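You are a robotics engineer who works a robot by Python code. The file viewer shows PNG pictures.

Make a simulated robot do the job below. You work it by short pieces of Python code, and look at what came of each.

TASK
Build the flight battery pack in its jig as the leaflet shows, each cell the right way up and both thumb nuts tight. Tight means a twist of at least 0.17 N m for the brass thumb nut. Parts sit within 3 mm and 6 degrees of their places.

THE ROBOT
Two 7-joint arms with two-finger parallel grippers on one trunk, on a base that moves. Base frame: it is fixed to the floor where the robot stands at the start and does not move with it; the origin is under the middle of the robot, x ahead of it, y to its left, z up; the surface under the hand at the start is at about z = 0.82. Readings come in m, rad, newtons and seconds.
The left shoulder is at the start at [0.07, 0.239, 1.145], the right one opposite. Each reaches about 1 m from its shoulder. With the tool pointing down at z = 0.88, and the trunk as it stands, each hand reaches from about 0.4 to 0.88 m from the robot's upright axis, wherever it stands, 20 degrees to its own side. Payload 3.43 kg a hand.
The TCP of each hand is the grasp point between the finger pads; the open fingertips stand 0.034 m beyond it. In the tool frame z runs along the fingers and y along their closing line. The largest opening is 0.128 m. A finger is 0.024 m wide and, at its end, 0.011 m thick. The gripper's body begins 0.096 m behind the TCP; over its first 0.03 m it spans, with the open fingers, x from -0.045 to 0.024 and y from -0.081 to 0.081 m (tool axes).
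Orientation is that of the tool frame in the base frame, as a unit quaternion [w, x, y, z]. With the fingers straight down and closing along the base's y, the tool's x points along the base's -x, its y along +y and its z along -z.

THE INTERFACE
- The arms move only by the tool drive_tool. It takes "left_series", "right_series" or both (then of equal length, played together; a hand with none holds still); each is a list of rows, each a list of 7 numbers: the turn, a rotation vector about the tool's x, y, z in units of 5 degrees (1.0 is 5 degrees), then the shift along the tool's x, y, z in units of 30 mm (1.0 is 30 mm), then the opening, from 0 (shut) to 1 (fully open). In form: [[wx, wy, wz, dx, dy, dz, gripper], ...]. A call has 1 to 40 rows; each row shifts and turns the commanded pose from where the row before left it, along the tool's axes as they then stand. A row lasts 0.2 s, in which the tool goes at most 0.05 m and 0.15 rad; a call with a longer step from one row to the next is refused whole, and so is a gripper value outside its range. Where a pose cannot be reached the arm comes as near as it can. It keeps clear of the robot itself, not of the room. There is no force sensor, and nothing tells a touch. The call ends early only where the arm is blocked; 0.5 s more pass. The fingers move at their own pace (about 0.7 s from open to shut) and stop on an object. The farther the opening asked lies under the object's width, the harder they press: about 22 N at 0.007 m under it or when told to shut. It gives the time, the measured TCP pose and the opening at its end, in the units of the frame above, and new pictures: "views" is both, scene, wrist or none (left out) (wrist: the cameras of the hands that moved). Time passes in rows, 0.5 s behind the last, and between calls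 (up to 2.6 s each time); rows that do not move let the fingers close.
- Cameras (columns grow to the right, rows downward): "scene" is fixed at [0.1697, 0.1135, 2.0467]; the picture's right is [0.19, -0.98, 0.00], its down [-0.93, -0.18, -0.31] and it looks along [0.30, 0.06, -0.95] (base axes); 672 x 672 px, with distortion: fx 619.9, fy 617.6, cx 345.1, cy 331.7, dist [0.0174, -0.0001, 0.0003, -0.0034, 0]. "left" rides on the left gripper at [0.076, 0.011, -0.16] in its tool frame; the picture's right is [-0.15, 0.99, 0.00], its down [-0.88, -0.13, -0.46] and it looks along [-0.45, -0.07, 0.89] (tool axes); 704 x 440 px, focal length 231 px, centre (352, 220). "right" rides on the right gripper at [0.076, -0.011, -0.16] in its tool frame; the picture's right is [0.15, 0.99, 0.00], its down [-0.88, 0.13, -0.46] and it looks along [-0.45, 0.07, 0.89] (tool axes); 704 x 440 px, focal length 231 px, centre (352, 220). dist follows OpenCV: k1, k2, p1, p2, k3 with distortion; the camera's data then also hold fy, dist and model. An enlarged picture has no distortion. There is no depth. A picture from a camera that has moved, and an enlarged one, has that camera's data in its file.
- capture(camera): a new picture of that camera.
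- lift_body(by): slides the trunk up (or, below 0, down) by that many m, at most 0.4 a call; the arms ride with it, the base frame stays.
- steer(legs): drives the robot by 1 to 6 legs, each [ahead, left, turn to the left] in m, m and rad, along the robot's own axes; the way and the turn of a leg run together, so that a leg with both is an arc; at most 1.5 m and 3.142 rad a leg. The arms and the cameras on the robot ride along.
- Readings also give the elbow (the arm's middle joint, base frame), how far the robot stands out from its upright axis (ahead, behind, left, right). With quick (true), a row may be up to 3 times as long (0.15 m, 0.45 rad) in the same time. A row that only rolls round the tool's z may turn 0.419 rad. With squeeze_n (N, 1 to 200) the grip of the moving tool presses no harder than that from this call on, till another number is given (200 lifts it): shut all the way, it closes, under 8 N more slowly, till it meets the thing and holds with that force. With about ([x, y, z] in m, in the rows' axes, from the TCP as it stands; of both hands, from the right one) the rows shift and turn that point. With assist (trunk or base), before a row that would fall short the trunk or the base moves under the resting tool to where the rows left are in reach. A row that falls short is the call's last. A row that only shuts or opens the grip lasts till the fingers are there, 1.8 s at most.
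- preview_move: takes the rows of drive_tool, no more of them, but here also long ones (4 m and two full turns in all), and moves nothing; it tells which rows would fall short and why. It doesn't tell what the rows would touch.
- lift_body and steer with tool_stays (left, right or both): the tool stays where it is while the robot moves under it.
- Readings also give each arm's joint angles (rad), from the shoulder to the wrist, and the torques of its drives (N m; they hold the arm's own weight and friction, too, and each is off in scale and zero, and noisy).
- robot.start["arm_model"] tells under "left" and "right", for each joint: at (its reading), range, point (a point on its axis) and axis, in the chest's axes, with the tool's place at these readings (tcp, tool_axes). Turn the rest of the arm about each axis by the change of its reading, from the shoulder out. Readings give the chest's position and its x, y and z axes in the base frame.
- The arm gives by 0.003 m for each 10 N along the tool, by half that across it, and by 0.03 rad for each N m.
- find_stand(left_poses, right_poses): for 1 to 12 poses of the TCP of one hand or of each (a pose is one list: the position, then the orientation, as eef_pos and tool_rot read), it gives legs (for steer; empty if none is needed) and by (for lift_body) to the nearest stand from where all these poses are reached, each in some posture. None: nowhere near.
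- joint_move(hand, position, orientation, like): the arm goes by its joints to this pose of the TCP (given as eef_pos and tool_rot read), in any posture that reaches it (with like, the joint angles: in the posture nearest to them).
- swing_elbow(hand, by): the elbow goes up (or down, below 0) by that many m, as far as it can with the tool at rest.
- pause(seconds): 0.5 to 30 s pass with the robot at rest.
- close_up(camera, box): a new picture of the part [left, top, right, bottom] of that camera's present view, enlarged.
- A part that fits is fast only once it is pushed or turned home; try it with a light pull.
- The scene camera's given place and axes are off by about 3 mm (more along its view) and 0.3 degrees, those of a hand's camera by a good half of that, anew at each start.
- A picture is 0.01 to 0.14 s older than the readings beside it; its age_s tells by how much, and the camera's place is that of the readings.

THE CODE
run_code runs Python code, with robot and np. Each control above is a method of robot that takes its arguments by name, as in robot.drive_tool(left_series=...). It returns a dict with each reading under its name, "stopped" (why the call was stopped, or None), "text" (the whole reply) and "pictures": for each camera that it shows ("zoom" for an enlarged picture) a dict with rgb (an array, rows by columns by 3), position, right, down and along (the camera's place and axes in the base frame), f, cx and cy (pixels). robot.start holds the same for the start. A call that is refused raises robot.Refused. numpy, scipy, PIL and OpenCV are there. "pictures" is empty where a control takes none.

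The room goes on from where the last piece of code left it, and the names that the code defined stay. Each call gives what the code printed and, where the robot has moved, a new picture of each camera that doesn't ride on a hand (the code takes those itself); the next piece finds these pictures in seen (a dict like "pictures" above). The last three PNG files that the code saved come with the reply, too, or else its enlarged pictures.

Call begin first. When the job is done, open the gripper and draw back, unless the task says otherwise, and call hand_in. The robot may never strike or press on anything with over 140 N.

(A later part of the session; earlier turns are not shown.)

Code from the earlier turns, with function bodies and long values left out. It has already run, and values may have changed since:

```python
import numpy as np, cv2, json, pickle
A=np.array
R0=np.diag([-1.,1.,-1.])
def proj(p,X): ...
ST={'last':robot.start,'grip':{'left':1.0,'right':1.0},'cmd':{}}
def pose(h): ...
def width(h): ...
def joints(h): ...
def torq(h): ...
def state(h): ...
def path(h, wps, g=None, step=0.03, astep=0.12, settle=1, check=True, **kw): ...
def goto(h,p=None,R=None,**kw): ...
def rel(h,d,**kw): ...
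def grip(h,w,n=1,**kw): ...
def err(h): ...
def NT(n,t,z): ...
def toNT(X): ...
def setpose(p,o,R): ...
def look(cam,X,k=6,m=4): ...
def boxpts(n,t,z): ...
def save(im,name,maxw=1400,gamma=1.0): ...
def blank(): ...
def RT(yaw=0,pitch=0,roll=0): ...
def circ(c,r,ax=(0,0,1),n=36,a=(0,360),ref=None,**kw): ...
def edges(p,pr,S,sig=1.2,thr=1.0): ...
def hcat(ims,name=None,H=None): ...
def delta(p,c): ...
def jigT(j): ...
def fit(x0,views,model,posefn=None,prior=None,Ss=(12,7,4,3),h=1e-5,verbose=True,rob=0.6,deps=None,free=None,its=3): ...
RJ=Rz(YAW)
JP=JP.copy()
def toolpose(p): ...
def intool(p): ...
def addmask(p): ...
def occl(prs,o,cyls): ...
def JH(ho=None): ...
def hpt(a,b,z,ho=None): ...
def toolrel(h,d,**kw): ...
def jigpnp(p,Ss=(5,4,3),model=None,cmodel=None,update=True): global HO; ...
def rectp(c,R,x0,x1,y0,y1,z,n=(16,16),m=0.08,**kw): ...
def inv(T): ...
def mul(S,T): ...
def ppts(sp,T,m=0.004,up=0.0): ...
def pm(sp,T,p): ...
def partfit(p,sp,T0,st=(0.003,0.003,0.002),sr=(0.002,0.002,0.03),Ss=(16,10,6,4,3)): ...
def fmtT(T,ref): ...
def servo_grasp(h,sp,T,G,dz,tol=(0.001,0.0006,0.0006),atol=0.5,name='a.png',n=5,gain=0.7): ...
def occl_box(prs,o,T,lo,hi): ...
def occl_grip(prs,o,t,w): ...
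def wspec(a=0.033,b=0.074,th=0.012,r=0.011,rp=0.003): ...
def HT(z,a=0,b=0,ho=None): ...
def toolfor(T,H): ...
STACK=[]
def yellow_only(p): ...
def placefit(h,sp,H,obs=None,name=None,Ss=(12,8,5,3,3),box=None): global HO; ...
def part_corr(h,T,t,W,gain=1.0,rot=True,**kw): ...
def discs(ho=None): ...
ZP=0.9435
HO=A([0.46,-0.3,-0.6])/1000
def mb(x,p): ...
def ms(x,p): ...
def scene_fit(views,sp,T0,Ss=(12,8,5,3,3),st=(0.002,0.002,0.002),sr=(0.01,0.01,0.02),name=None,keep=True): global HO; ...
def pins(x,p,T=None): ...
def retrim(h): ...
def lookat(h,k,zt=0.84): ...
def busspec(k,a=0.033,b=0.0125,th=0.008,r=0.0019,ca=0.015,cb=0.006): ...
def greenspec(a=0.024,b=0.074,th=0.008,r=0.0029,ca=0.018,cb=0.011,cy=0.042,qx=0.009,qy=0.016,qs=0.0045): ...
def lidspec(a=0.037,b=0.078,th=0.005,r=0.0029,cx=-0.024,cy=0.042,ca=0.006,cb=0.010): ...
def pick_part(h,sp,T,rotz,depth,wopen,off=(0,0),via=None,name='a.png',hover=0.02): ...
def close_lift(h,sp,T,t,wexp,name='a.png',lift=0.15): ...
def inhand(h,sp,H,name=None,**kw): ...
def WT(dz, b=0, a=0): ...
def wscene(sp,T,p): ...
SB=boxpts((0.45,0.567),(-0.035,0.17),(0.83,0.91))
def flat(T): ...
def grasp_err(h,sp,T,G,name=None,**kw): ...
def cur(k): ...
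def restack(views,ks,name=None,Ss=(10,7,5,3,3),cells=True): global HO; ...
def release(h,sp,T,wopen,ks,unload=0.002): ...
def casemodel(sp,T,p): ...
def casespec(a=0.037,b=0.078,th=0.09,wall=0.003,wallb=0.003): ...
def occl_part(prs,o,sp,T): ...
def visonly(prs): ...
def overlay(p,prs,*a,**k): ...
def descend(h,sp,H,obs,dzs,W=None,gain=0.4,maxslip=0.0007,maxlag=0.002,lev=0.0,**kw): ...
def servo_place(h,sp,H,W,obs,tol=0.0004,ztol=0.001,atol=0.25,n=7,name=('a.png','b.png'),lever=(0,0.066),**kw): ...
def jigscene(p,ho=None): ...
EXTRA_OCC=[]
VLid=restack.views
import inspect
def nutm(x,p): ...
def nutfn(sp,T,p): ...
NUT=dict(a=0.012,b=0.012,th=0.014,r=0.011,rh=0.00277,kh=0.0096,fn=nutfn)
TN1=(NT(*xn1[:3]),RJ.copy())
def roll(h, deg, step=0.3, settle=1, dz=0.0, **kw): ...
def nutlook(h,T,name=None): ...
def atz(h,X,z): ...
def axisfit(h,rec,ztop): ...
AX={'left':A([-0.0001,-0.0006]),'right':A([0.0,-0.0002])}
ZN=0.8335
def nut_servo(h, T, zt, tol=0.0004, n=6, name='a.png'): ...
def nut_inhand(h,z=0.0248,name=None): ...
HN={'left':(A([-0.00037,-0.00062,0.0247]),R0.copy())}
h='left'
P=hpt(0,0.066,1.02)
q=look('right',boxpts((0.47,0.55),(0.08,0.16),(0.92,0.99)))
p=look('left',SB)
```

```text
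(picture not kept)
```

```python
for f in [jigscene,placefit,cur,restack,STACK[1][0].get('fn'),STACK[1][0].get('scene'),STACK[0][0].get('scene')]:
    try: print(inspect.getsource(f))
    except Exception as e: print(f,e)
print({k:v for k,v in STACK[1][0].items()}); print(fmtT(cur(1),HT(0)) if not isinstance(cur(1)[0],dict) else fmtT(cur(1)[1],HT(0))); print(JP,HO,EXTRA_OCC)
print([(v['cam'],np.round(toNT(v['position']),2)) for v in VLid])
```

```text
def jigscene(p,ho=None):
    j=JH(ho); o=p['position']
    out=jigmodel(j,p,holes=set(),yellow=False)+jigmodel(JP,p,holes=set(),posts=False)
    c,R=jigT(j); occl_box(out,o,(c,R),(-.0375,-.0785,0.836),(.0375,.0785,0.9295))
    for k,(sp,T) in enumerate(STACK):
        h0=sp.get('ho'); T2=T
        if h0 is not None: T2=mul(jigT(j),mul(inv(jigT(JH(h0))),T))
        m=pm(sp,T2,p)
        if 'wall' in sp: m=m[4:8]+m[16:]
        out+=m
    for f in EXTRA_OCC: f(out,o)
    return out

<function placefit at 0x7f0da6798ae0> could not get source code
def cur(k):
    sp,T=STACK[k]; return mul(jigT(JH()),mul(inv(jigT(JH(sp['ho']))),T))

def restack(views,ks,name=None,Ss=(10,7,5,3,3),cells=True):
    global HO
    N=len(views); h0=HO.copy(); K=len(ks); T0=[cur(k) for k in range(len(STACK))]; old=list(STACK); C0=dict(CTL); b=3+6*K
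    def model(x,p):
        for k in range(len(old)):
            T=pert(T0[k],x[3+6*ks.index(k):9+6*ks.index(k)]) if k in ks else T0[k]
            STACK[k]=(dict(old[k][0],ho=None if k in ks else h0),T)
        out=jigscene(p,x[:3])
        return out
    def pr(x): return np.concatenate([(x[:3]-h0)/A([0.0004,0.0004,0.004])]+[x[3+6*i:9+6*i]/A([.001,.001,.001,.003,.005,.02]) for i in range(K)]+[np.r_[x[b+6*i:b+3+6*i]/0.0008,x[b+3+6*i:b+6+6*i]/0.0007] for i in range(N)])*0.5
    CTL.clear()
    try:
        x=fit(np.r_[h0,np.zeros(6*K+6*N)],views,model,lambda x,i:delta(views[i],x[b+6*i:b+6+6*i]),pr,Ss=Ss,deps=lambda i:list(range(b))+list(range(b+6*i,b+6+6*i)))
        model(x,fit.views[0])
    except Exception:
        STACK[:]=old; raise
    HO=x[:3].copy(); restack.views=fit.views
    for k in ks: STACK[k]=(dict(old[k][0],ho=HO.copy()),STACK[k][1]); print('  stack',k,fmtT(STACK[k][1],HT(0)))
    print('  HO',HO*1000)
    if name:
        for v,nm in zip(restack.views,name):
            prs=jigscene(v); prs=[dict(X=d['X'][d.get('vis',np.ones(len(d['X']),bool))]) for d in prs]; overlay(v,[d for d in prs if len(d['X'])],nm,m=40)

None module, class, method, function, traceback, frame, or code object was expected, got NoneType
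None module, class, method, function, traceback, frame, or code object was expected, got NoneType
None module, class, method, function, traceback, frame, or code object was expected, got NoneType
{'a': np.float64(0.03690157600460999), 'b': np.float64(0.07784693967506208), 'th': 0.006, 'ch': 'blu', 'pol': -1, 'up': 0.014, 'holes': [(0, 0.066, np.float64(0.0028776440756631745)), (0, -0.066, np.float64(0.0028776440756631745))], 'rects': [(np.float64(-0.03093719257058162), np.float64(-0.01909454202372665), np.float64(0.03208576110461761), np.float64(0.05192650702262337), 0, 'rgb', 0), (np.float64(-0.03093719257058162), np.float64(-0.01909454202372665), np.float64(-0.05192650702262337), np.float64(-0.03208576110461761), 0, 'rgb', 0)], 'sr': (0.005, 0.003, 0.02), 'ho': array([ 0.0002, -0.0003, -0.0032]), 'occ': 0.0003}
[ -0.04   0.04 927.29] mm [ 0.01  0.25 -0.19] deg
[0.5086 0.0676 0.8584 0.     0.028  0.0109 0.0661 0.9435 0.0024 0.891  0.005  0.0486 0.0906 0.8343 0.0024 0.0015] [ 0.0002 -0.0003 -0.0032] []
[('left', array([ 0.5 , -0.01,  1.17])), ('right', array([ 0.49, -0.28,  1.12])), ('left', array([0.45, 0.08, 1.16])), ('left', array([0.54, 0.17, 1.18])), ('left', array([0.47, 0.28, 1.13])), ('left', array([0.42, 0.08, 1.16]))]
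at 783 s; pictures: none, as the robot has not moved
```

```python
def boxsil(T,a0,b0,ha,hb,z0,z1,o,n=(6,10),m=0.15,facetop=None,**kw):
    # silhouette edges of an upright box on a plane; top edges over visible faces only with facetop
    c,R=T; ol=R.T@(o-c)-A([a0,b0,0]); face=[ol[0]>ha,ol[0]<-ha,ol[1]>hb,ol[1]<-hb]; out=[]
    for d,f in zip(rectp(c,R,a0-ha,a0+ha,b0-hb,b0+hb,z1,n,m,**kw),face):
        if f and facetop: d.update(facetop)
        elif f: d['vis']=np.zeros(len(d['X']),bool)
        out.append(d)
    for d,f in zip(rectp(c,R,a0-ha,a0+ha,b0-hb,b0+hb,z0,n,m,**kw),face): d['vis']=np.full(len(d['X']),f); out.append(d)
    return out
def fitm(y,T,p,conn=True,sock=True):
    c,R=T; o=p['position']; out=[]; L=lambda a,b,z:c+R@A([a,b,z])
    if conn:
        out+=boxsil(T,y[0],y[1],y[2],y[3],0,y[4],o,m=0.22,ch='yel',pol=-1,thr=8)
        for s in (1,-1): out.append(circ(L(y[0],y[1]+s*y[5],y[4]),y[6],n=16,ch='lin',pol=1,thr=2))
    if sock:
        so=boxsil(T,y[7],y[8],y[9],y[10],0,y[13],o,n=(6,14),ch='lin',pol=1,thr=1.0)
        ol=R.T@(o-c)-A([y[7],y[8],0]); it=rectp(c,R,y[7]-y[11],y[7]+y[11],y[8]-y[12],y[8]+y[12],y[13],(5,14),0.12,ch='lin',pol=-1,thr=0.7); ib=rectp(c,R,y[7]-y[11],y[7]+y[11],y[8]-y[12],y[8]+y[12],0,(5,14),0.12,ch='lin',pol=-1,thr=0.7)
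        near=[ol[0]>y[11],ol[0]<-y[11],ol[1]>y[12],ol[1]<-y[12]]
        for dd,f,zz,want in [(it,near,0,True),(ib,near,y[13],False)]:
            for d,ff in zip(dd,f):
                X=(d['X']-c)@R-A([y[7],y[8],0]); Y=X+(ol-X)*((zz-X[:,2])/(ol[2]-X[:,2]))[:,None]
                d['vis']=(ff==want)&(np.abs(Y[:,0])<y[11]+1e-4)&(np.abs(Y[:,1])<y[12]+1e-4)
        so+=it+ib
        occl_box(so,o,T,(y[0]-y[2]-.001,y[1]-y[3]-.001,0),(y[0]+y[2]+.001,y[1]+y[3]+.001,y[4]+.001))
        occl_box(out,o,T,(y[7]-y[9]-.001,y[8]-y[10]-.001,0),(y[7]+y[9]+.001,y[8]+y[10]+.001,y[13]+.001))
        out+=so
    return out
def visov(v,prs,name=None,**kw):
    prs=[dict(X=d['X'][d.get('vis',np.ones(len(d['X']),bool))]) for d in prs]; return overlay(v,[d for d in prs if len(d['X'])],name,**kw)
p=addmask(p); q=look('right',np.vstack([SB,hpt(0,0.066,0.96)])); q=addmask(q)
def nutocc(prs,o,c): return occl(prs,o,[(c,0.0125,c[2]-0.015,c[2]+0.0005)])
tl=toolpose(p); cn=mul(tl,HN['left'])[0]
EXTRA_OCC[:]=[lambda out,o: (nutocc(out,o,cn), occl_grip(out,o,tl,0.021))]
p2=jigpnp(p,model=jigscene,update=False); q2=jigpnp(q,model=jigscene,update=False); print(p2['med'],q2['med'],p2['dx']*1000,q2['dx']*1000,p2['ho']*1000)
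EXTRA_OCC[:]=[]
VL2=VLid+[p2,q2]; TL=cur(1)
y0=A([0,-0.022,0.005,0.010,0.011,0.0045,0.002, 0,0.019,0.008,0.018,0.0055,0.0155,0.009])
y=fit(y0,VL2,lambda y,v:fitm(y,TL,v),prior=lambda y:(y-y0)/0.004,Ss=(10,7,5,3,3)); print(np.round(y*1000,2),np.round(fit.sd*1000,2))
ims=[visov(v,fitm(y,TL,v),m=25,gamma=0.6) for v in VL2]
a=hcat(ims[:4]); b=hcat(ims[4:]); W=max(a.shape[1],b.shape[1]); save(np.vstack([np.pad(i,((0,0),(0,W-i.shape[1]),(0,0))) for i in (a,b)]),'a.png',maxw=2000); YL=y
```

```text
0.31447256987207084 0.3307834710465398 [0.7199 4.054  1.1187 1.6194 0.0355 0.0695] [ 0.4552  0.7164 -1.5655  0.6293  0.1433  0.1741] [ 0.026  -0.2963 -0.4332]
fit n/med|r|: 140/0.29 117/0.25 136/0.27 142/0.48 134/0.26 136/0.35 26/1.02 119/0.40
[ -0.05 -21.97   5.36  10.36  12.17   5.     2.43  -0.04  20.03   8.02  18.01   5.1   15.17   8.58] [0.02 0.03 0.03 0.05 0.04 0.03 0.02 0.02 0.03 0.02 0.04 0.03 0.06 0.09]
at 783 s; pictures: a.png
```

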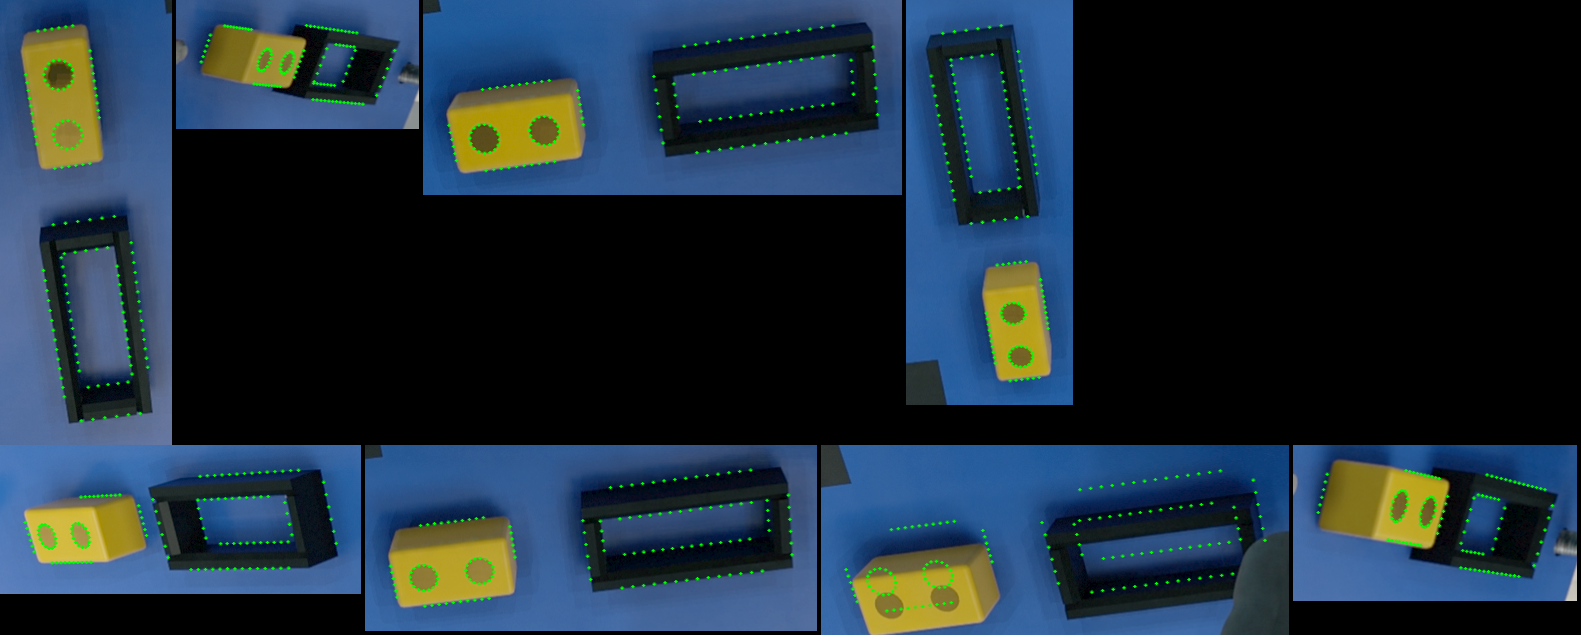

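```python
_js0=jigscene
FIT={'conn':True,'sock':True}
def jigscene(p,ho=None):
    ex=list(EXTRA_OCC); EXTRA_OCC[:]=[]
    try: out=_js0(p,ho)
    finally: EXTRA_OCC[:]=ex
    sp,T=STACK[1]; o=p['position']
    if sp.get('ho') is not None: T=mul(jigT(JH(ho)),mul(inv(jigT(JH(sp['ho']))),T))
    y=YL
    occl_box(out,o,T,(y[0]-y[2]-.001,y[1]-y[3]-.001,0.0005),(y[0]+y[2]+.001,y[1]+y[3]+.001,y[4]+.001))
    occl_box(out,o,T,(y[7]-y[9]-.001,y[8]-y[10]-.001,0.0005),(y[7]+y[9]+.001,y[8]+y[10]+.001,y[13]+.001))
    out+=fitm(y,T,p,**FIT)
    for f in ex: f(out,o)
    return out
EXTRA_OCC[:]=[lambda out,o: (nutocc(out,o,cn), occl_grip(out,o,tl,0.021))]
visov(p,jigscene(p),'b.png')
p2=jigpnp(p,model=jigscene,update=False,Ss=(20,12,7,4,3)); print(p2['med'],p2['n'],p2['dx']*1000,p2['ho']*1000)
visov(p2,jigscene(p2),'a.png'); EXTRA_OCC[:]=[]; blank()
```

```text
0.43105464742309807 146 [ 0.7609  4.0807  1.1089  1.7799 -0.0701 -0.0238] [ 0.0251 -0.3001 -0.5734]
at 783 s; pictures: b.png, a.png, z.png
```

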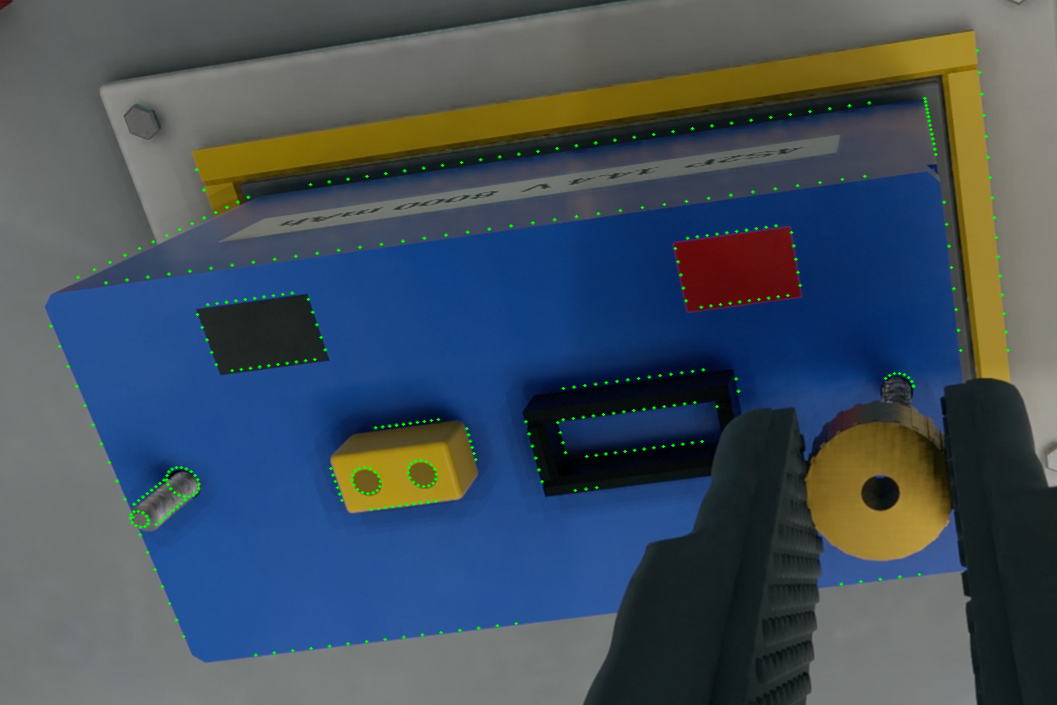

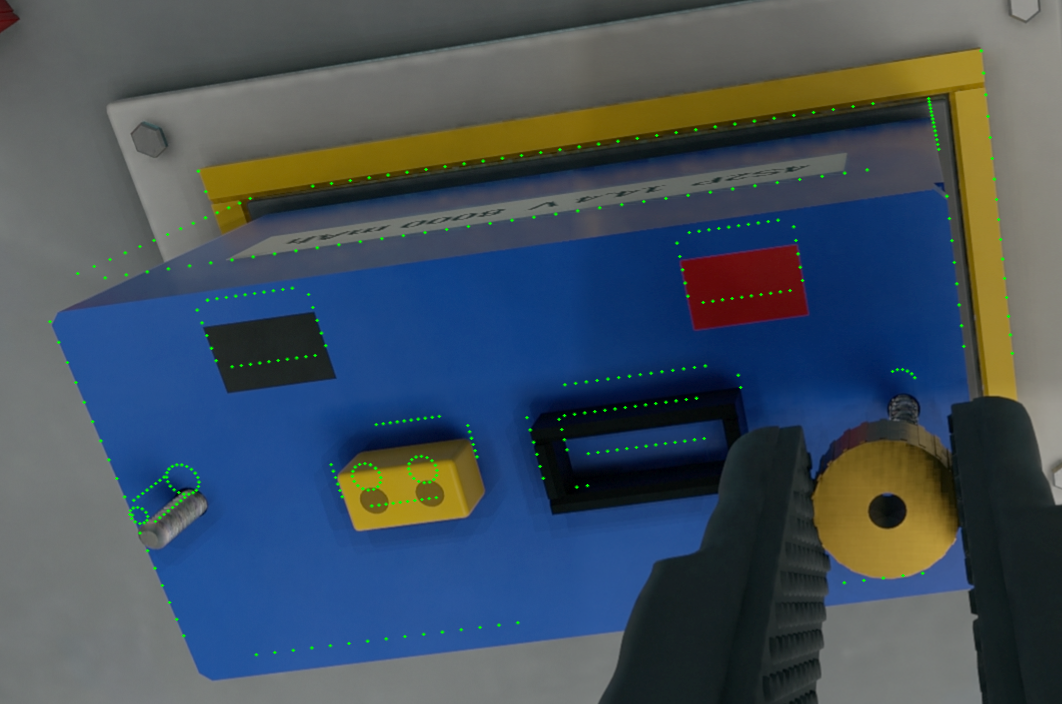

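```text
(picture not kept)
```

```python
EXTRA_OCC[:]=[lambda out,o: (nutocc(out,o,cn), occl_grip(out,o,tl,0.021))]
prs=jigscene(p); 
for i,pr in enumerate(prs):
    e,nn,ok=edges(p,pr,10); u=np.atleast_2d(proj(p,pr['X']))
    if ok.any(): print(i,pr.get('ch'),ok.sum(),np.round(np.median(((e-u)*nn).sum(1)[ok]),1),end=' | ')
for Ss in [(4,),(10,),(10,6)]:
    p2=jigpnp(p,model=jigscene,update=False,Ss=Ss); print(Ss,p2['med'],p2['n'],p2['dx']*1000)
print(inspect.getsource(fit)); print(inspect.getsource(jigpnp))
EXTRA_OCC[:]=[]
```

```text
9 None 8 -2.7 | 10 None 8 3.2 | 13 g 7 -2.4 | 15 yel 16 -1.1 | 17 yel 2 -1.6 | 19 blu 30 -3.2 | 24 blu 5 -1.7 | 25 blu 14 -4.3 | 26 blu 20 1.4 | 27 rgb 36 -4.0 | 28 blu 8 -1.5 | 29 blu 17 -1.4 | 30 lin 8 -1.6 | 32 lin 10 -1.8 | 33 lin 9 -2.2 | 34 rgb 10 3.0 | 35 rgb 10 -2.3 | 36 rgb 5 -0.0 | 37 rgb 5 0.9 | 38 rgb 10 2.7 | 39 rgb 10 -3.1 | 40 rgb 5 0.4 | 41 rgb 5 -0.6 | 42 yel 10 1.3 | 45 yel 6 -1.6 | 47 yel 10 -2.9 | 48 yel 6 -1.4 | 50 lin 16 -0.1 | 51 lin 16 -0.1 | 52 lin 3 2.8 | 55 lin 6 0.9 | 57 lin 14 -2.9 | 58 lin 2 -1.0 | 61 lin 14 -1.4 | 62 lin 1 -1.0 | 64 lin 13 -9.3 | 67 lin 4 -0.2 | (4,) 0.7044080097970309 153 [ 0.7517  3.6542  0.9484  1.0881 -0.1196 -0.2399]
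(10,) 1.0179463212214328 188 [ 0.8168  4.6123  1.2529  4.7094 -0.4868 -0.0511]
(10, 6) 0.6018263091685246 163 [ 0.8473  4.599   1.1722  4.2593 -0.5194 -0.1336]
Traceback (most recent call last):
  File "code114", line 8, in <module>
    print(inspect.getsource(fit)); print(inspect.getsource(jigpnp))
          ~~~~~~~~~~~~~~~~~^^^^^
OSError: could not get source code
at 783 s; pictures: none, as the robot has not moved
```

```python
EXTRA_OCC[:]=[lambda out,o: (nutocc(out,o,cn), occl_grip(out,o,tl,0.021))]
prs=jigscene(p,HO); E=[edges(p,pr,4) for pr in prs]; e,nn,ok=[np.concatenate([a[k] for a in E]) for k in range(3)]
idx=np.concatenate([np.full(len(pr['X']),i) for i,pr in enumerate(prs)])[ok]
def rs(x):
    v=setpose(p,*delta(p,x[:6])); X=np.concatenate([pr['X'] for pr in jigscene(v,HO+x[6:])]); return ((proj(v,X[ok])-e[ok])*nn[ok]).sum(1)
r0=rs(np.zeros(9)); J=np.column_stack([(rs(1e-5*np.eye(9)[k])-r0)/1e-5 for k in range(9)])
print(np.abs(J).max(0),np.abs(r0).max()); print(np.linalg.lstsq(J[:,:3],-r0,rcond=None)[0]*1000)
print(p['position'],toNT(p['position']),p['f'],p.get('fy'),p.keys())
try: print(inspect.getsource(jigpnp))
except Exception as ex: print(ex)
import dis; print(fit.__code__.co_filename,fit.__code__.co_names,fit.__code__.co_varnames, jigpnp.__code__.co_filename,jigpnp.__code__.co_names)
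EXTRA_OCC[:]=[]
```

```text
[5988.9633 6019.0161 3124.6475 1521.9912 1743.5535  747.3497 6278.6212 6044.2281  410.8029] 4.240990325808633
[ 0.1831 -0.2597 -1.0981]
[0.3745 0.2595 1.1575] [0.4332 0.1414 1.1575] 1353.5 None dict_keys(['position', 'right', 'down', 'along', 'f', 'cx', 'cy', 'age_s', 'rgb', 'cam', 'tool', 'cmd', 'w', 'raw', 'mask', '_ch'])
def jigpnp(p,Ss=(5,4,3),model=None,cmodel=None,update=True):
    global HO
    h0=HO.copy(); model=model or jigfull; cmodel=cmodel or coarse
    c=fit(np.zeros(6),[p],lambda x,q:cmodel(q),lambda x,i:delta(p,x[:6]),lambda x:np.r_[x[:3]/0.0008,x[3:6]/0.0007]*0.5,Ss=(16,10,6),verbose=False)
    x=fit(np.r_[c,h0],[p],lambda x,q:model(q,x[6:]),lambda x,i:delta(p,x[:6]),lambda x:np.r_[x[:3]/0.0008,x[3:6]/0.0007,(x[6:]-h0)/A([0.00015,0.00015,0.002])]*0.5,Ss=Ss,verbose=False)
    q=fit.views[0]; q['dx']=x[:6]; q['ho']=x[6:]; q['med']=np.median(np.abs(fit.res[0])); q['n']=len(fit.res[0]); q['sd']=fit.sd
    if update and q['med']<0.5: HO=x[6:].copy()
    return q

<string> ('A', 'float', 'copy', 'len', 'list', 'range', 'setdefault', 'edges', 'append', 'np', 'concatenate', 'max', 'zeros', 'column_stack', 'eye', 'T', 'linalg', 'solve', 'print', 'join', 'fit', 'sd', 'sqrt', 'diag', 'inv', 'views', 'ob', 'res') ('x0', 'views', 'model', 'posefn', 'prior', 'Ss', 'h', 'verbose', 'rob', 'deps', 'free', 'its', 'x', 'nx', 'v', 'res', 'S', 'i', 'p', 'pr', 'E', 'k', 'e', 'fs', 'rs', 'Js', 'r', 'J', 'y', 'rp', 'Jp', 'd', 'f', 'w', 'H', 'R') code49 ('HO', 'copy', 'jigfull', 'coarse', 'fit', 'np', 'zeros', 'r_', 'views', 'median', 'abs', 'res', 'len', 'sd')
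at 783 s; pictures: none, as the robot has not moved
```

```python
def packfit(vs,h=None,extra=None,x0=(),sx=(),Ss=(12,8,5,3,3),update=True,occ=None):
    # camera poses + holder offset (+ extra parameters) from the pack's edges
    global HO
    N=len(vs); h0=HO.copy(); x0=A(x0,float); sx=A(sx,float); b=3+len(x0); wd={c:width(c) for c in ('left','right')}
    def tool(x): return toolpose(setpose(vs[0],*delta(vs[0],x[b:b+6])))
    def model(x,p):
        o=p['position']; js=jigscene(p,x[:3]); t=tool(x) if h else None
        ex=extra(x[3:b],p,t,js,x[:3]) if extra else []
        out=js+ex
        if h and p['cam']!=h: occl_grip(out,o,t,wd[h])
        return out
    def pr(x): return np.concatenate([(x[:3]-h0)/A([0.00015,0.00015,0.002]),(x[3:b]-x0)/sx]+[np.r_[x[b+6*i:b+3+6*i]/(0.0008 if vs[i]['cam']!='scene' else 0.0015),x[b+3+6*i:b+6+6*i]/0.0007] for i in range(N)])*0.5
    x=fit(np.r_[h0,x0,np.zeros(6*N)],vs,model,lambda x,i:delta(vs[i],x[b+6*i:b+6+6*i]),pr,Ss=Ss,verbose=False)
    packfit.med=[np.median(np.abs(r)) if len(r) else 9 for r in fit.res]; packfit.n=[len(r) for r in fit.res]; packfit.views=fit.views
    packfit.dx=np.abs(x[b:].reshape(-1,6)[:,:3]).max(); packfit.model=lambda v:model(x,v); packfit.sd=fit.sd[3:b]
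    if update and max(packfit.med)<0.5: HO=x[:3].copy()
    packfit.txt='fit '+' '.join('%.2f/%d'%a for a in zip(packfit.med,packfit.n))+' dx %.1f HO %s'%(packfit.dx*1000,np.round(HO*1000,2))
    return x[3:b],(tool(x) if h else None)
PB=np.vstack([SB,boxpts((0.468,0.549),(-0.015,0.15),(0.9275,0.945))])
def nut_held(h,s,obs=None,name=None,H0=None):
    # pose of the held nut against post s (+1 left, -1 right)
    H0=HN[h] if H0 is None else H0; c=mul(pose(h),H0)
    vs=[addmask(look(h,np.vstack([PB,ppts(NUT,c)])))]+([addmask(look(obs,np.vstack([PB,ppts(NUT,c)])))] if obs else [])
    def extra(y,p,t,js,ho):
        T=mul(t,(H0[0]+y,H0[1])); nutocc(js,p['position'],T[0]); return nutfn(NUT,T,p)
    y,t=packfit(vs,h,extra,np.zeros(3),(0.0005,0.0003,0.0002))
    T=mul(t,(H0[0]+y,H0[1])); bot=T[0]-T[1][:,2]*0.014; e=toNT(bot-hpt(0,s*0.066,ZP)); tl=np.degrees(toNT(T[1][:,2])[:2])
    print('nut bottom - post tip',np.round(e*1000,2),'tilt',np.round(tl,2),'slip',np.round(y*1000,2),packfit.txt,'err',np.round(toNT(err(h)[0]),1),'J7 %.2f'%joints(h)[6],'tq',torq(h)[[0,3,6]])
    if name:
        for v,nm in zip(packfit.views,name): visov(v,packfit.model(v),nm,m=40)
    return e,t,T
e,t,T=nut_held('left',1,'right',('a.png','b.png')); blank()
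```

```text
nut bottom - post tip [-0.05 -2.74 16.24] tilt [-0.12  0.11] slip [ 0.05 -0.03  0.02] fit 0.31/444 0.31/424 dx 1.6 HO [ 0.25 -0.37 -3.61] err [-0.5 -2.6 -1. ] J7 -1.08 tq [21.61 -0.35 -0.04]
at 783 s; pictures: a.png, b.png, z.png
```

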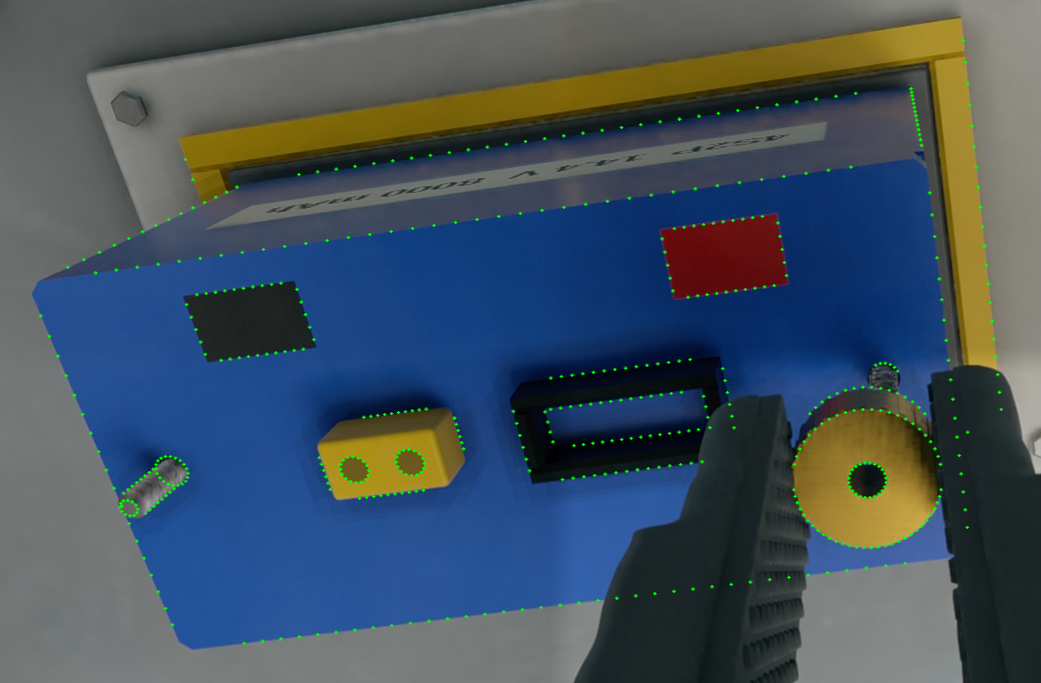

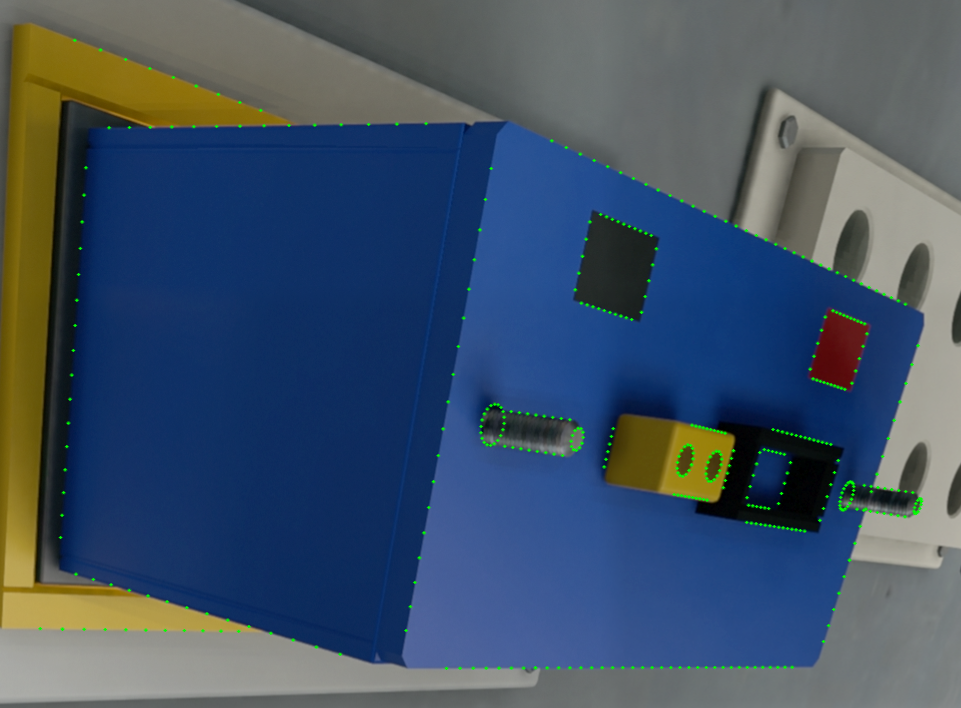

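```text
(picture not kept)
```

```python
def nut_align(h,s,obs,dz,tol=0.0003,n=6,name=('a.png','b.png')):
    for i in range(n):
        e,t,T=nut_held(h,s,obs,name); assert max(packfit.med)<0.7
        d=A([0,0,dz])-e
        if np.linalg.norm(d[:2])<tol and abs(d[2])<0.0007: return e,t,T
        if i<n-1: rel(h,RJ@d*A([1,1,1])*(0.92 if np.abs(d).max()>0.002 else 0.55),step=0.005,settle=2)
    print('not converged'); return e,t,T
def crop(v,X,r=0.03,k=3,gamma=0.75):
    u=proj(v,X); s=v['f']*r/np.linalg.norm(X-v['position']); up_=proj(v,X+A([0,0,0.001]))-u
    ang=np.degrees(np.arctan2(up_[0],-up_[1])); M=cv2.getRotationMatrix2D((float(u[0]),float(u[1])),ang,k); S=int(2*s*k); M[:,2]+=A([S/2,S/2])-u
    return (255*(cv2.warpAffine(v['rgb'],M,(S,S),flags=cv2.INTER_CUBIC)/255.)**gamma).astype(np.uint8)
h='left'; roll(h,90,settle=2)
e,t,T=nut_align(h,1,'right',0.005,name=None)
hcat([crop(v,hpt(0,0.066,0.95),k=k) for v,k in zip(packfit.views,(2,3.2))],'a.png'); visov(packfit.views[1],packfit.model(packfit.views[1]),'b.png'); blank()
```

```text
nut bottom - post tip [ 0.91 -1.65 15.75] tilt [-0.24 -0.1 ] slip [ 0.14 -0.01 -0.16] fit 0.33/386 0.35/490 dx 1.6 HO [ 0.18 -0.3  -3.64] err [ 1.8 -1.9 -1.5] J7 0.48 tq [22.41  0.92  0.19]
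nut bottom - post tip [-0.31 -0.06  5.42] tilt [-0.23 -0.07] slip [ 0.13  0.01 -0.18] fit 0.36/377 0.31/496 dx 1.7 HO [ 0.18 -0.28 -3.54] err [ 1.5 -2.  -2.2] J7 0.48 tq [21.45  0.51  0.2 ]
nut bottom - post tip [-0.28 -0.03  5.17] tilt [-0.22 -0.08] slip [ 0.12  0.   -0.15] fit 0.37/377 0.32/486 dx 1.6 HO [ 0.18 -0.26 -3.63] err [ 1.3 -2.  -2.2] J7 0.48 tq [20.94  0.33  0.1 ]
at 786 s; pictures: scene, a.png, b.png, z.png
```

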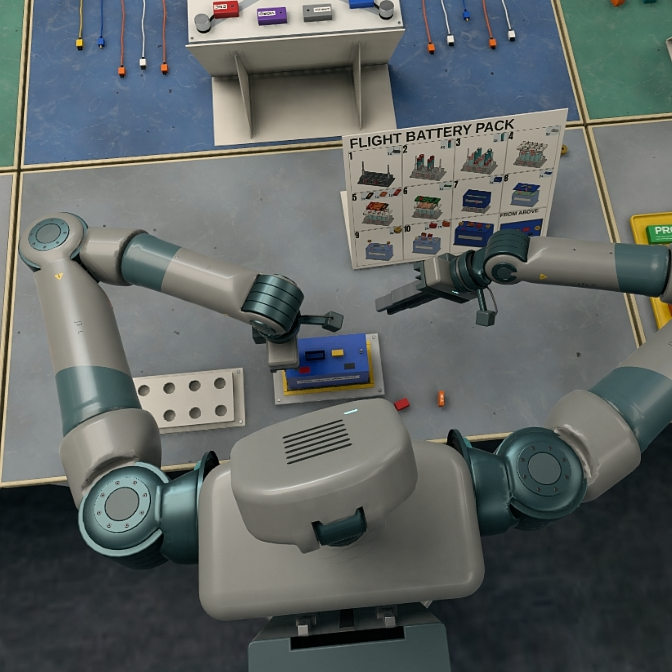

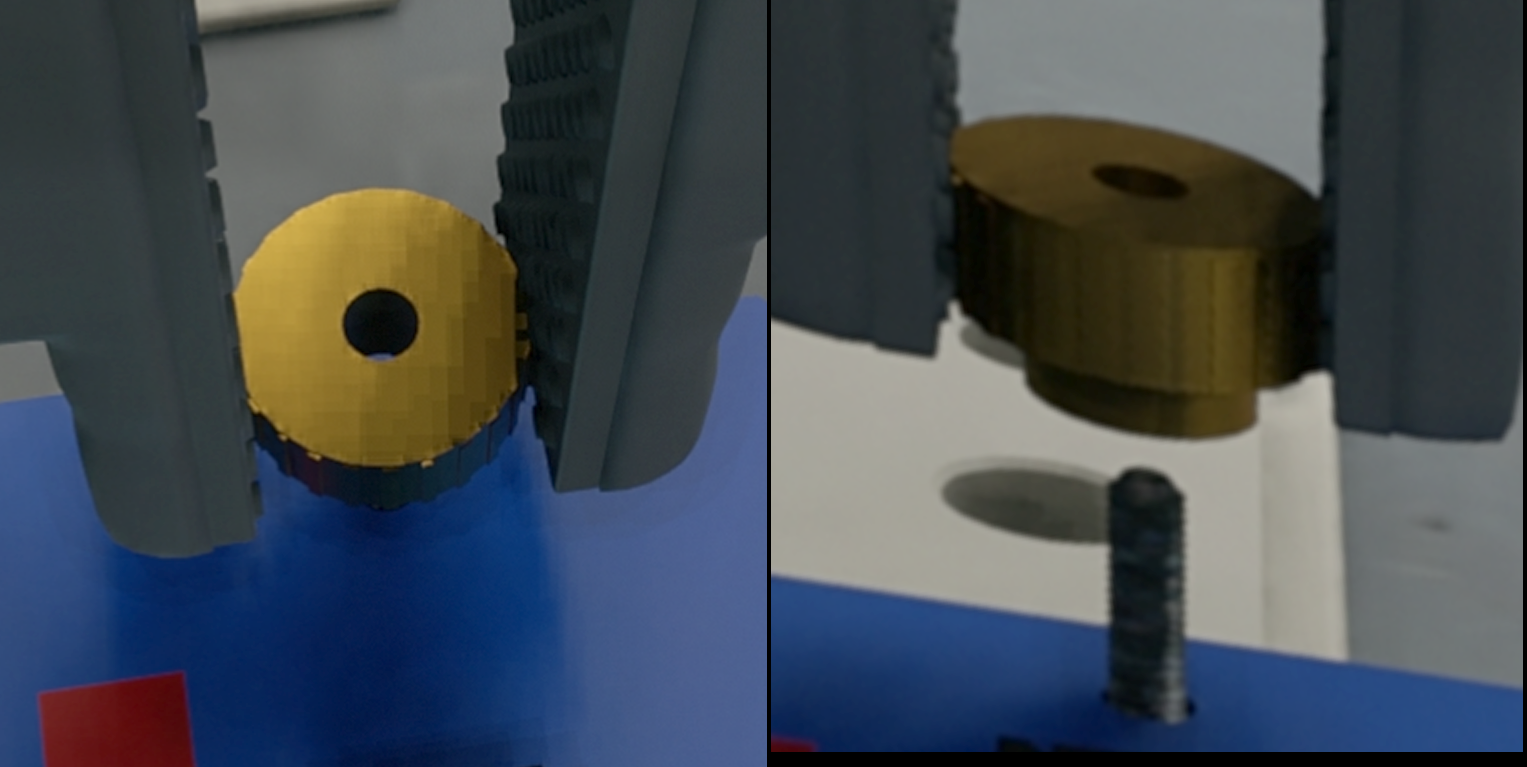

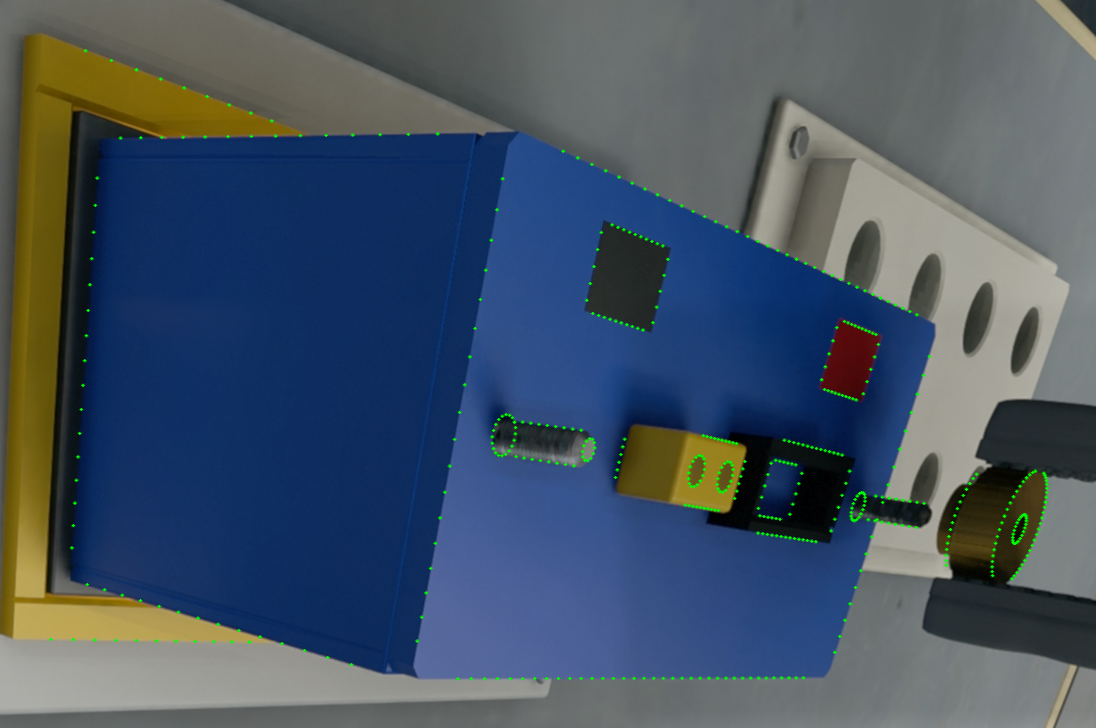

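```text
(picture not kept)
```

```python
h='left'; roll(h,125,settle=2)
e,t,T=nut_align(h,1,'right',0.002,name=None)
z=e[2]
for dz in (0.0015,0.0015,0.001,0.001):
    d=-e*0.4; d[2]=-dz; z-=dz; rel(h,RJ@d,step=0.002,settle=2); e,t,T=nut_held(h,1,'right'); print('   lag %.2f'%((e[2]-z)*1000))
    if e[2]-z>0.0012: break
hcat([crop(v,hpt(0,0.066,0.95),k=k) for v,k in zip(packfit.views,(2,3.2))],'a.png'); blank(); print(ST['last']["left joints allow a turn about the tool's z of"])
```

```text
nut bottom - post tip [-0.63 -0.56  4.93] tilt [ 0.22 -0.14] slip [ 0.14 -0.05 -0.23] fit 0.45/293 0.27/426 dx 1.5 HO [ 0.23 -0.31 -3.15] err [ 1.2 -2.2 -2.3] J7 2.65 tq [21.44  0.63  0.11]
nut bottom - post tip [-0.22 -0.46  2.21] tilt [ 0.27 -0.07] slip [ 0.19 -0.01 -0.32] fit 0.38/291 0.29/420 dx 1.6 HO [ 0.25 -0.32 -3.26] err [-0.  -2.9 -2.8] J7 2.65 tq [21.44  1.1   0.03]
nut bottom - post tip [-0.29 -0.37  2.33] tilt [ 0.28 -0.07] slip [ 0.25 -0.   -0.47] fit 0.42/289 0.27/428 dx 1.5 HO [ 0.26 -0.34 -3.41] err [-0.3 -3.1 -2.7] J7 2.65 tq [21.54  0.86  0.1 ]
nut bottom - post tip [-0.31  0.67  2.01] tilt [ 0.27 -0.08] slip [ 0.02 -0.05  0.06] fit 0.39/298 0.28/419 dx 1.7 HO [ 0.25 -0.37 -3.44] err [-0.5 -1.7 -2.3] J7 2.65 tq [22.37  2.01  0.11]
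nut bottom - post tip [0.1  0.02 1.77] tilt [ 0.28 -0.08] slip [ 0.23 -0.05 -0.38] fit 0.39/295 0.28/423 dx 1.6 HO [ 0.24 -0.4  -3.15] err [-1.  -2.4 -2.6] J7 2.65 tq [21.43  1.    0.15]
nut bottom - post tip [ 0.23 -0.8   1.11] tilt [ 0.29 -0.11] slip [ 0.24 -0.03 -0.43] fit 0.40/298 0.28/426 dx 1.8 HO [ 0.27 -0.39 -3.56] err [-0.3 -3.  -0.8] J7 2.65 tq [21.35  1.4   0.13]
   lag 0.84
nut bottom - post tip [-0.57 -0.5  -0.9 ] tilt [ 0.28 -0.09] slip [ 0.06 -0.06 -0.02] fit 0.37/297 0.28/416 dx 1.6 HO [ 0.26 -0.41 -3.54] err [-1.3 -2.4 -2.4] J7 2.65 tq [22.06  0.59  0.12]
   lag 0.33
nut bottom - post tip [-0.16 -0.19 -1.7 ] tilt [ 0.28 -0.09] slip [ 0.09 -0.05 -0.09] fit 0.36/296 0.29/417 dx 1.6 HO [ 0.27 -0.41 -3.63] err [-0.6 -2.5 -2. ] J7 2.64 tq [21.34  0.92  0.05]
   lag 0.53
nut bottom - post tip [ 0.24 -0.44 -2.66] tilt [ 0.28 -0.07] slip [ 0.26 -0.04 -0.49] fit 0.39/293 0.29/419 dx 1.8 HO [ 0.25 -0.39 -3.28] err [-0.8 -3.5 -1.5] J7 2.64 tq [21.58  0.47  0.22]
   lag 0.57
[5.585, -0.349]
at 794 s; pictures: scene, a.png, z.png
```

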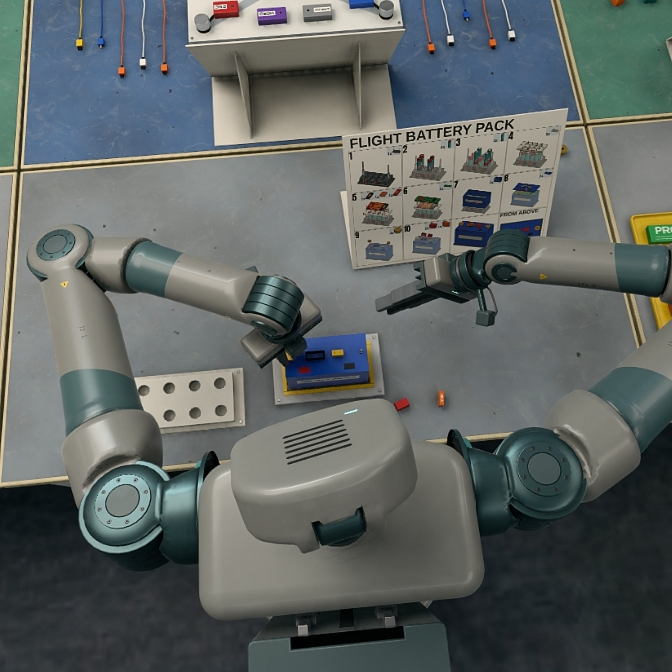

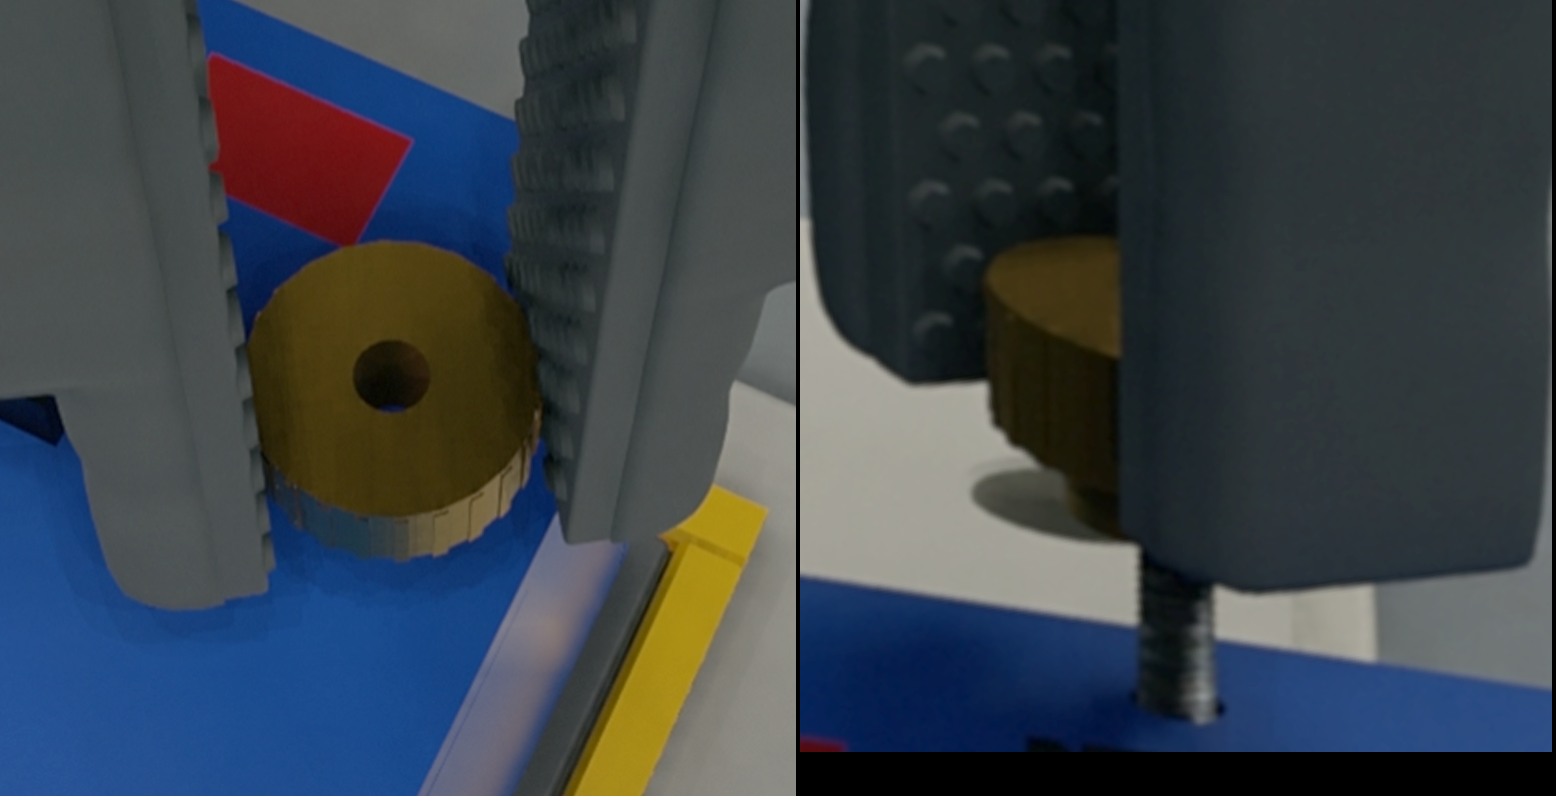

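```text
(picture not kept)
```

```python
for dz in [0.001]*6:
    d=-e*0.25; d[2]=-dz; z-=dz; rel(h,RJ@d,step=0.002,settle=2); e,t,T=nut_held(h,1,'right'); print('   lag %.2f'%((e[2]-z)*1000),'tool z %.4f'%t[0][2])
    if e[2]-z>0.0016: break
hcat([crop(v,hpt(0,0.066,0.95),k=k) for v,k in zip(packfit.views,(2,3.2))],'a.png'); blank()
```

```text
nut bottom - post tip [ 0.26 -0.43 -4.  ] tilt [ 0.26 -0.05] slip [ 0.09 -0.06 -0.07] fit 0.36/295 0.27/410 dx 2.0 HO [ 0.26 -0.37 -3.63] err [-1.1 -3.  -2.7] J7 2.64 tq [21.09  1.96  0.03]
   lag 0.23 tool z 0.9781
nut bottom - post tip [ 0.4  -0.23 -5.12] tilt [ 0.21 -0.1 ] slip [ 0.07 -0.06 -0.06] fit 0.34/291 0.26/402 dx 1.6 HO [ 0.24 -0.42 -3.18] err [ 1.5 -4.  -2.8] J7 2.64 tq [21.49  0.92  0.11]
   lag 0.11 tool z 0.9770
nut bottom - post tip [ 0.52 -0.03 -6.  ] tilt [ 0.3  -0.07] slip [ 0.02 -0.06  0.04] fit 0.35/283 0.26/399 dx 1.6 HO [ 0.25 -0.41 -3.3 ] err [-0.1 -3.9 -2.6] J7 2.63 tq [21.24  0.96  0.12]
   lag 0.23 tool z 0.9762
nut bottom - post tip [ 0.59  0.39 -6.47] tilt [ 0.37 -0.02] slip [ 0.2  -0.03 -0.36] fit 0.37/284 0.29/407 dx 1.6 HO [ 0.3  -0.41 -3.99] err [-0.4 -2.6 -3.4] J7 2.63 tq [21.58  1.8   0.02]
   lag 0.76 tool z 0.9754
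nut bottom - post tip [ 0.35  0.71 -7.23] tilt [ 0.3  -0.03] slip [ 0.24 -0.04 -0.45] fit 0.35/286 0.29/403 dx 1.6 HO [ 0.29 -0.4  -3.73] err [ 1.  -2.  -1.6] J7 2.63 tq [21.2   0.68  0.29]
   lag 1.00 tool z 0.9745
nut bottom - post tip [ 0.36  0.71 -8.95] tilt [ 0.33 -0.03] slip [ 0.2  -0.04 -0.39] fit 0.36/280 0.28/397 dx 1.7 HO [ 0.29 -0.36 -3.76] err [ 0.8 -2.2 -1.7] J7 2.63 tq [21.52  0.83  0.21]
   lag 0.28 tool z 0.9729
at 799 s; pictures: scene, a.png, z.png
```

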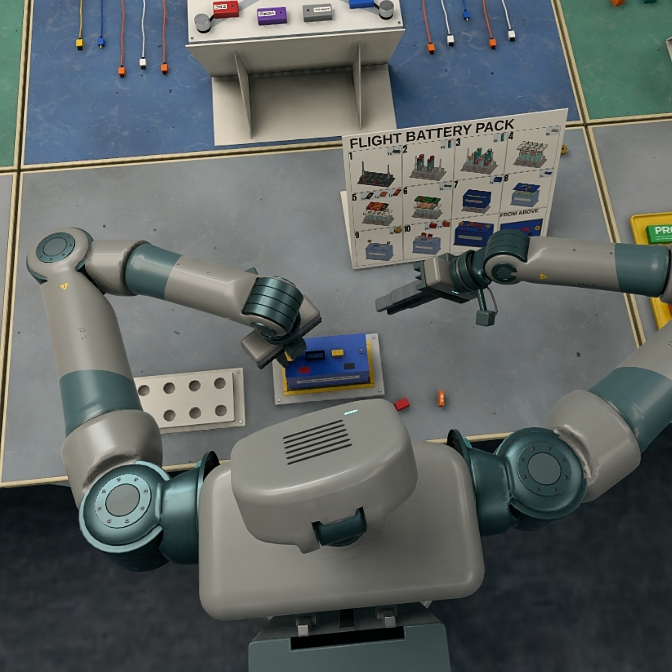

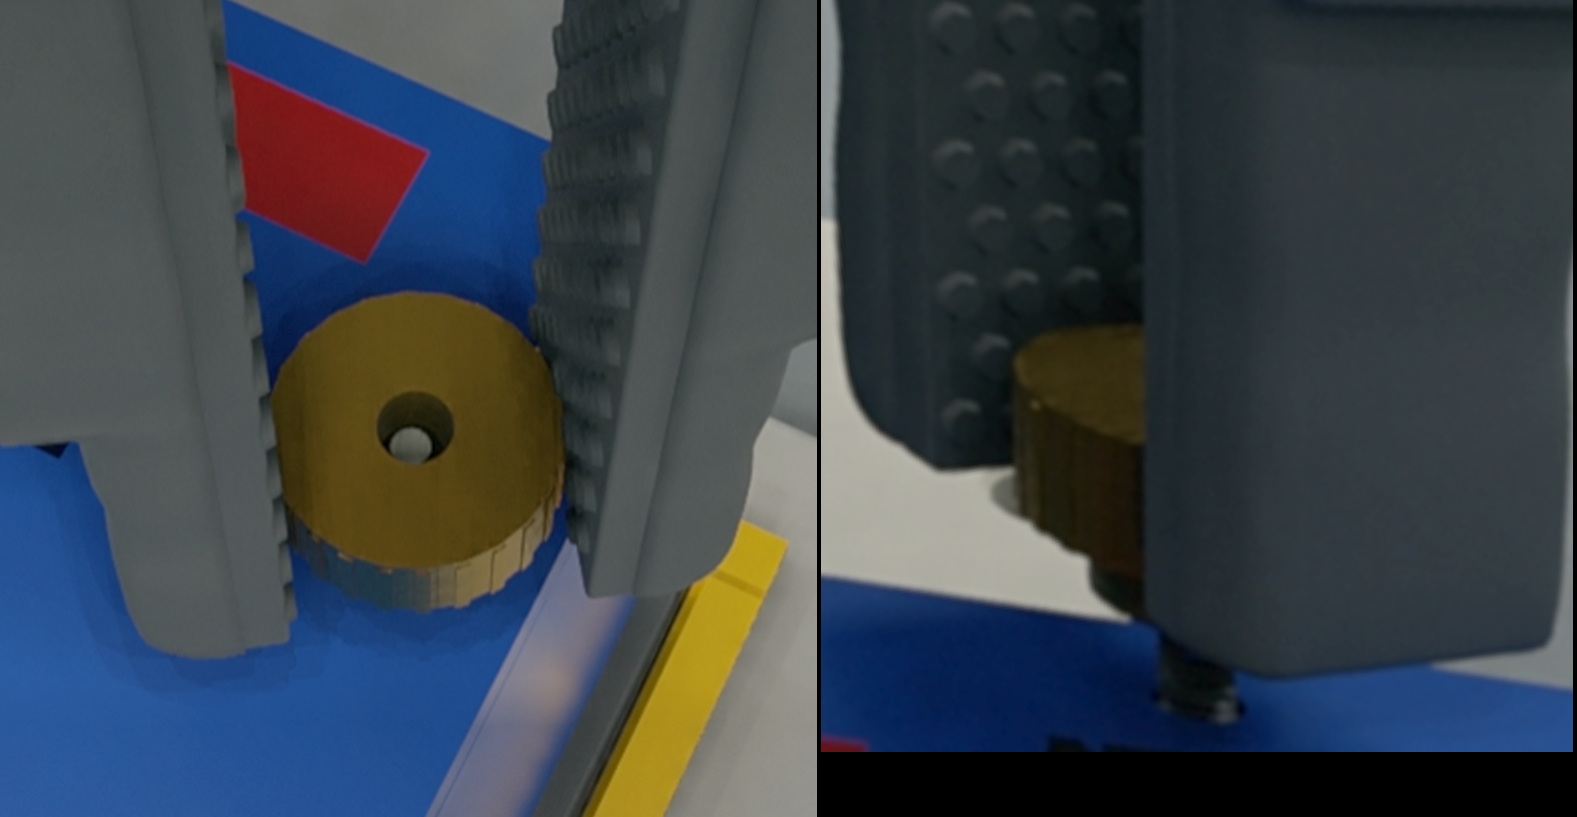

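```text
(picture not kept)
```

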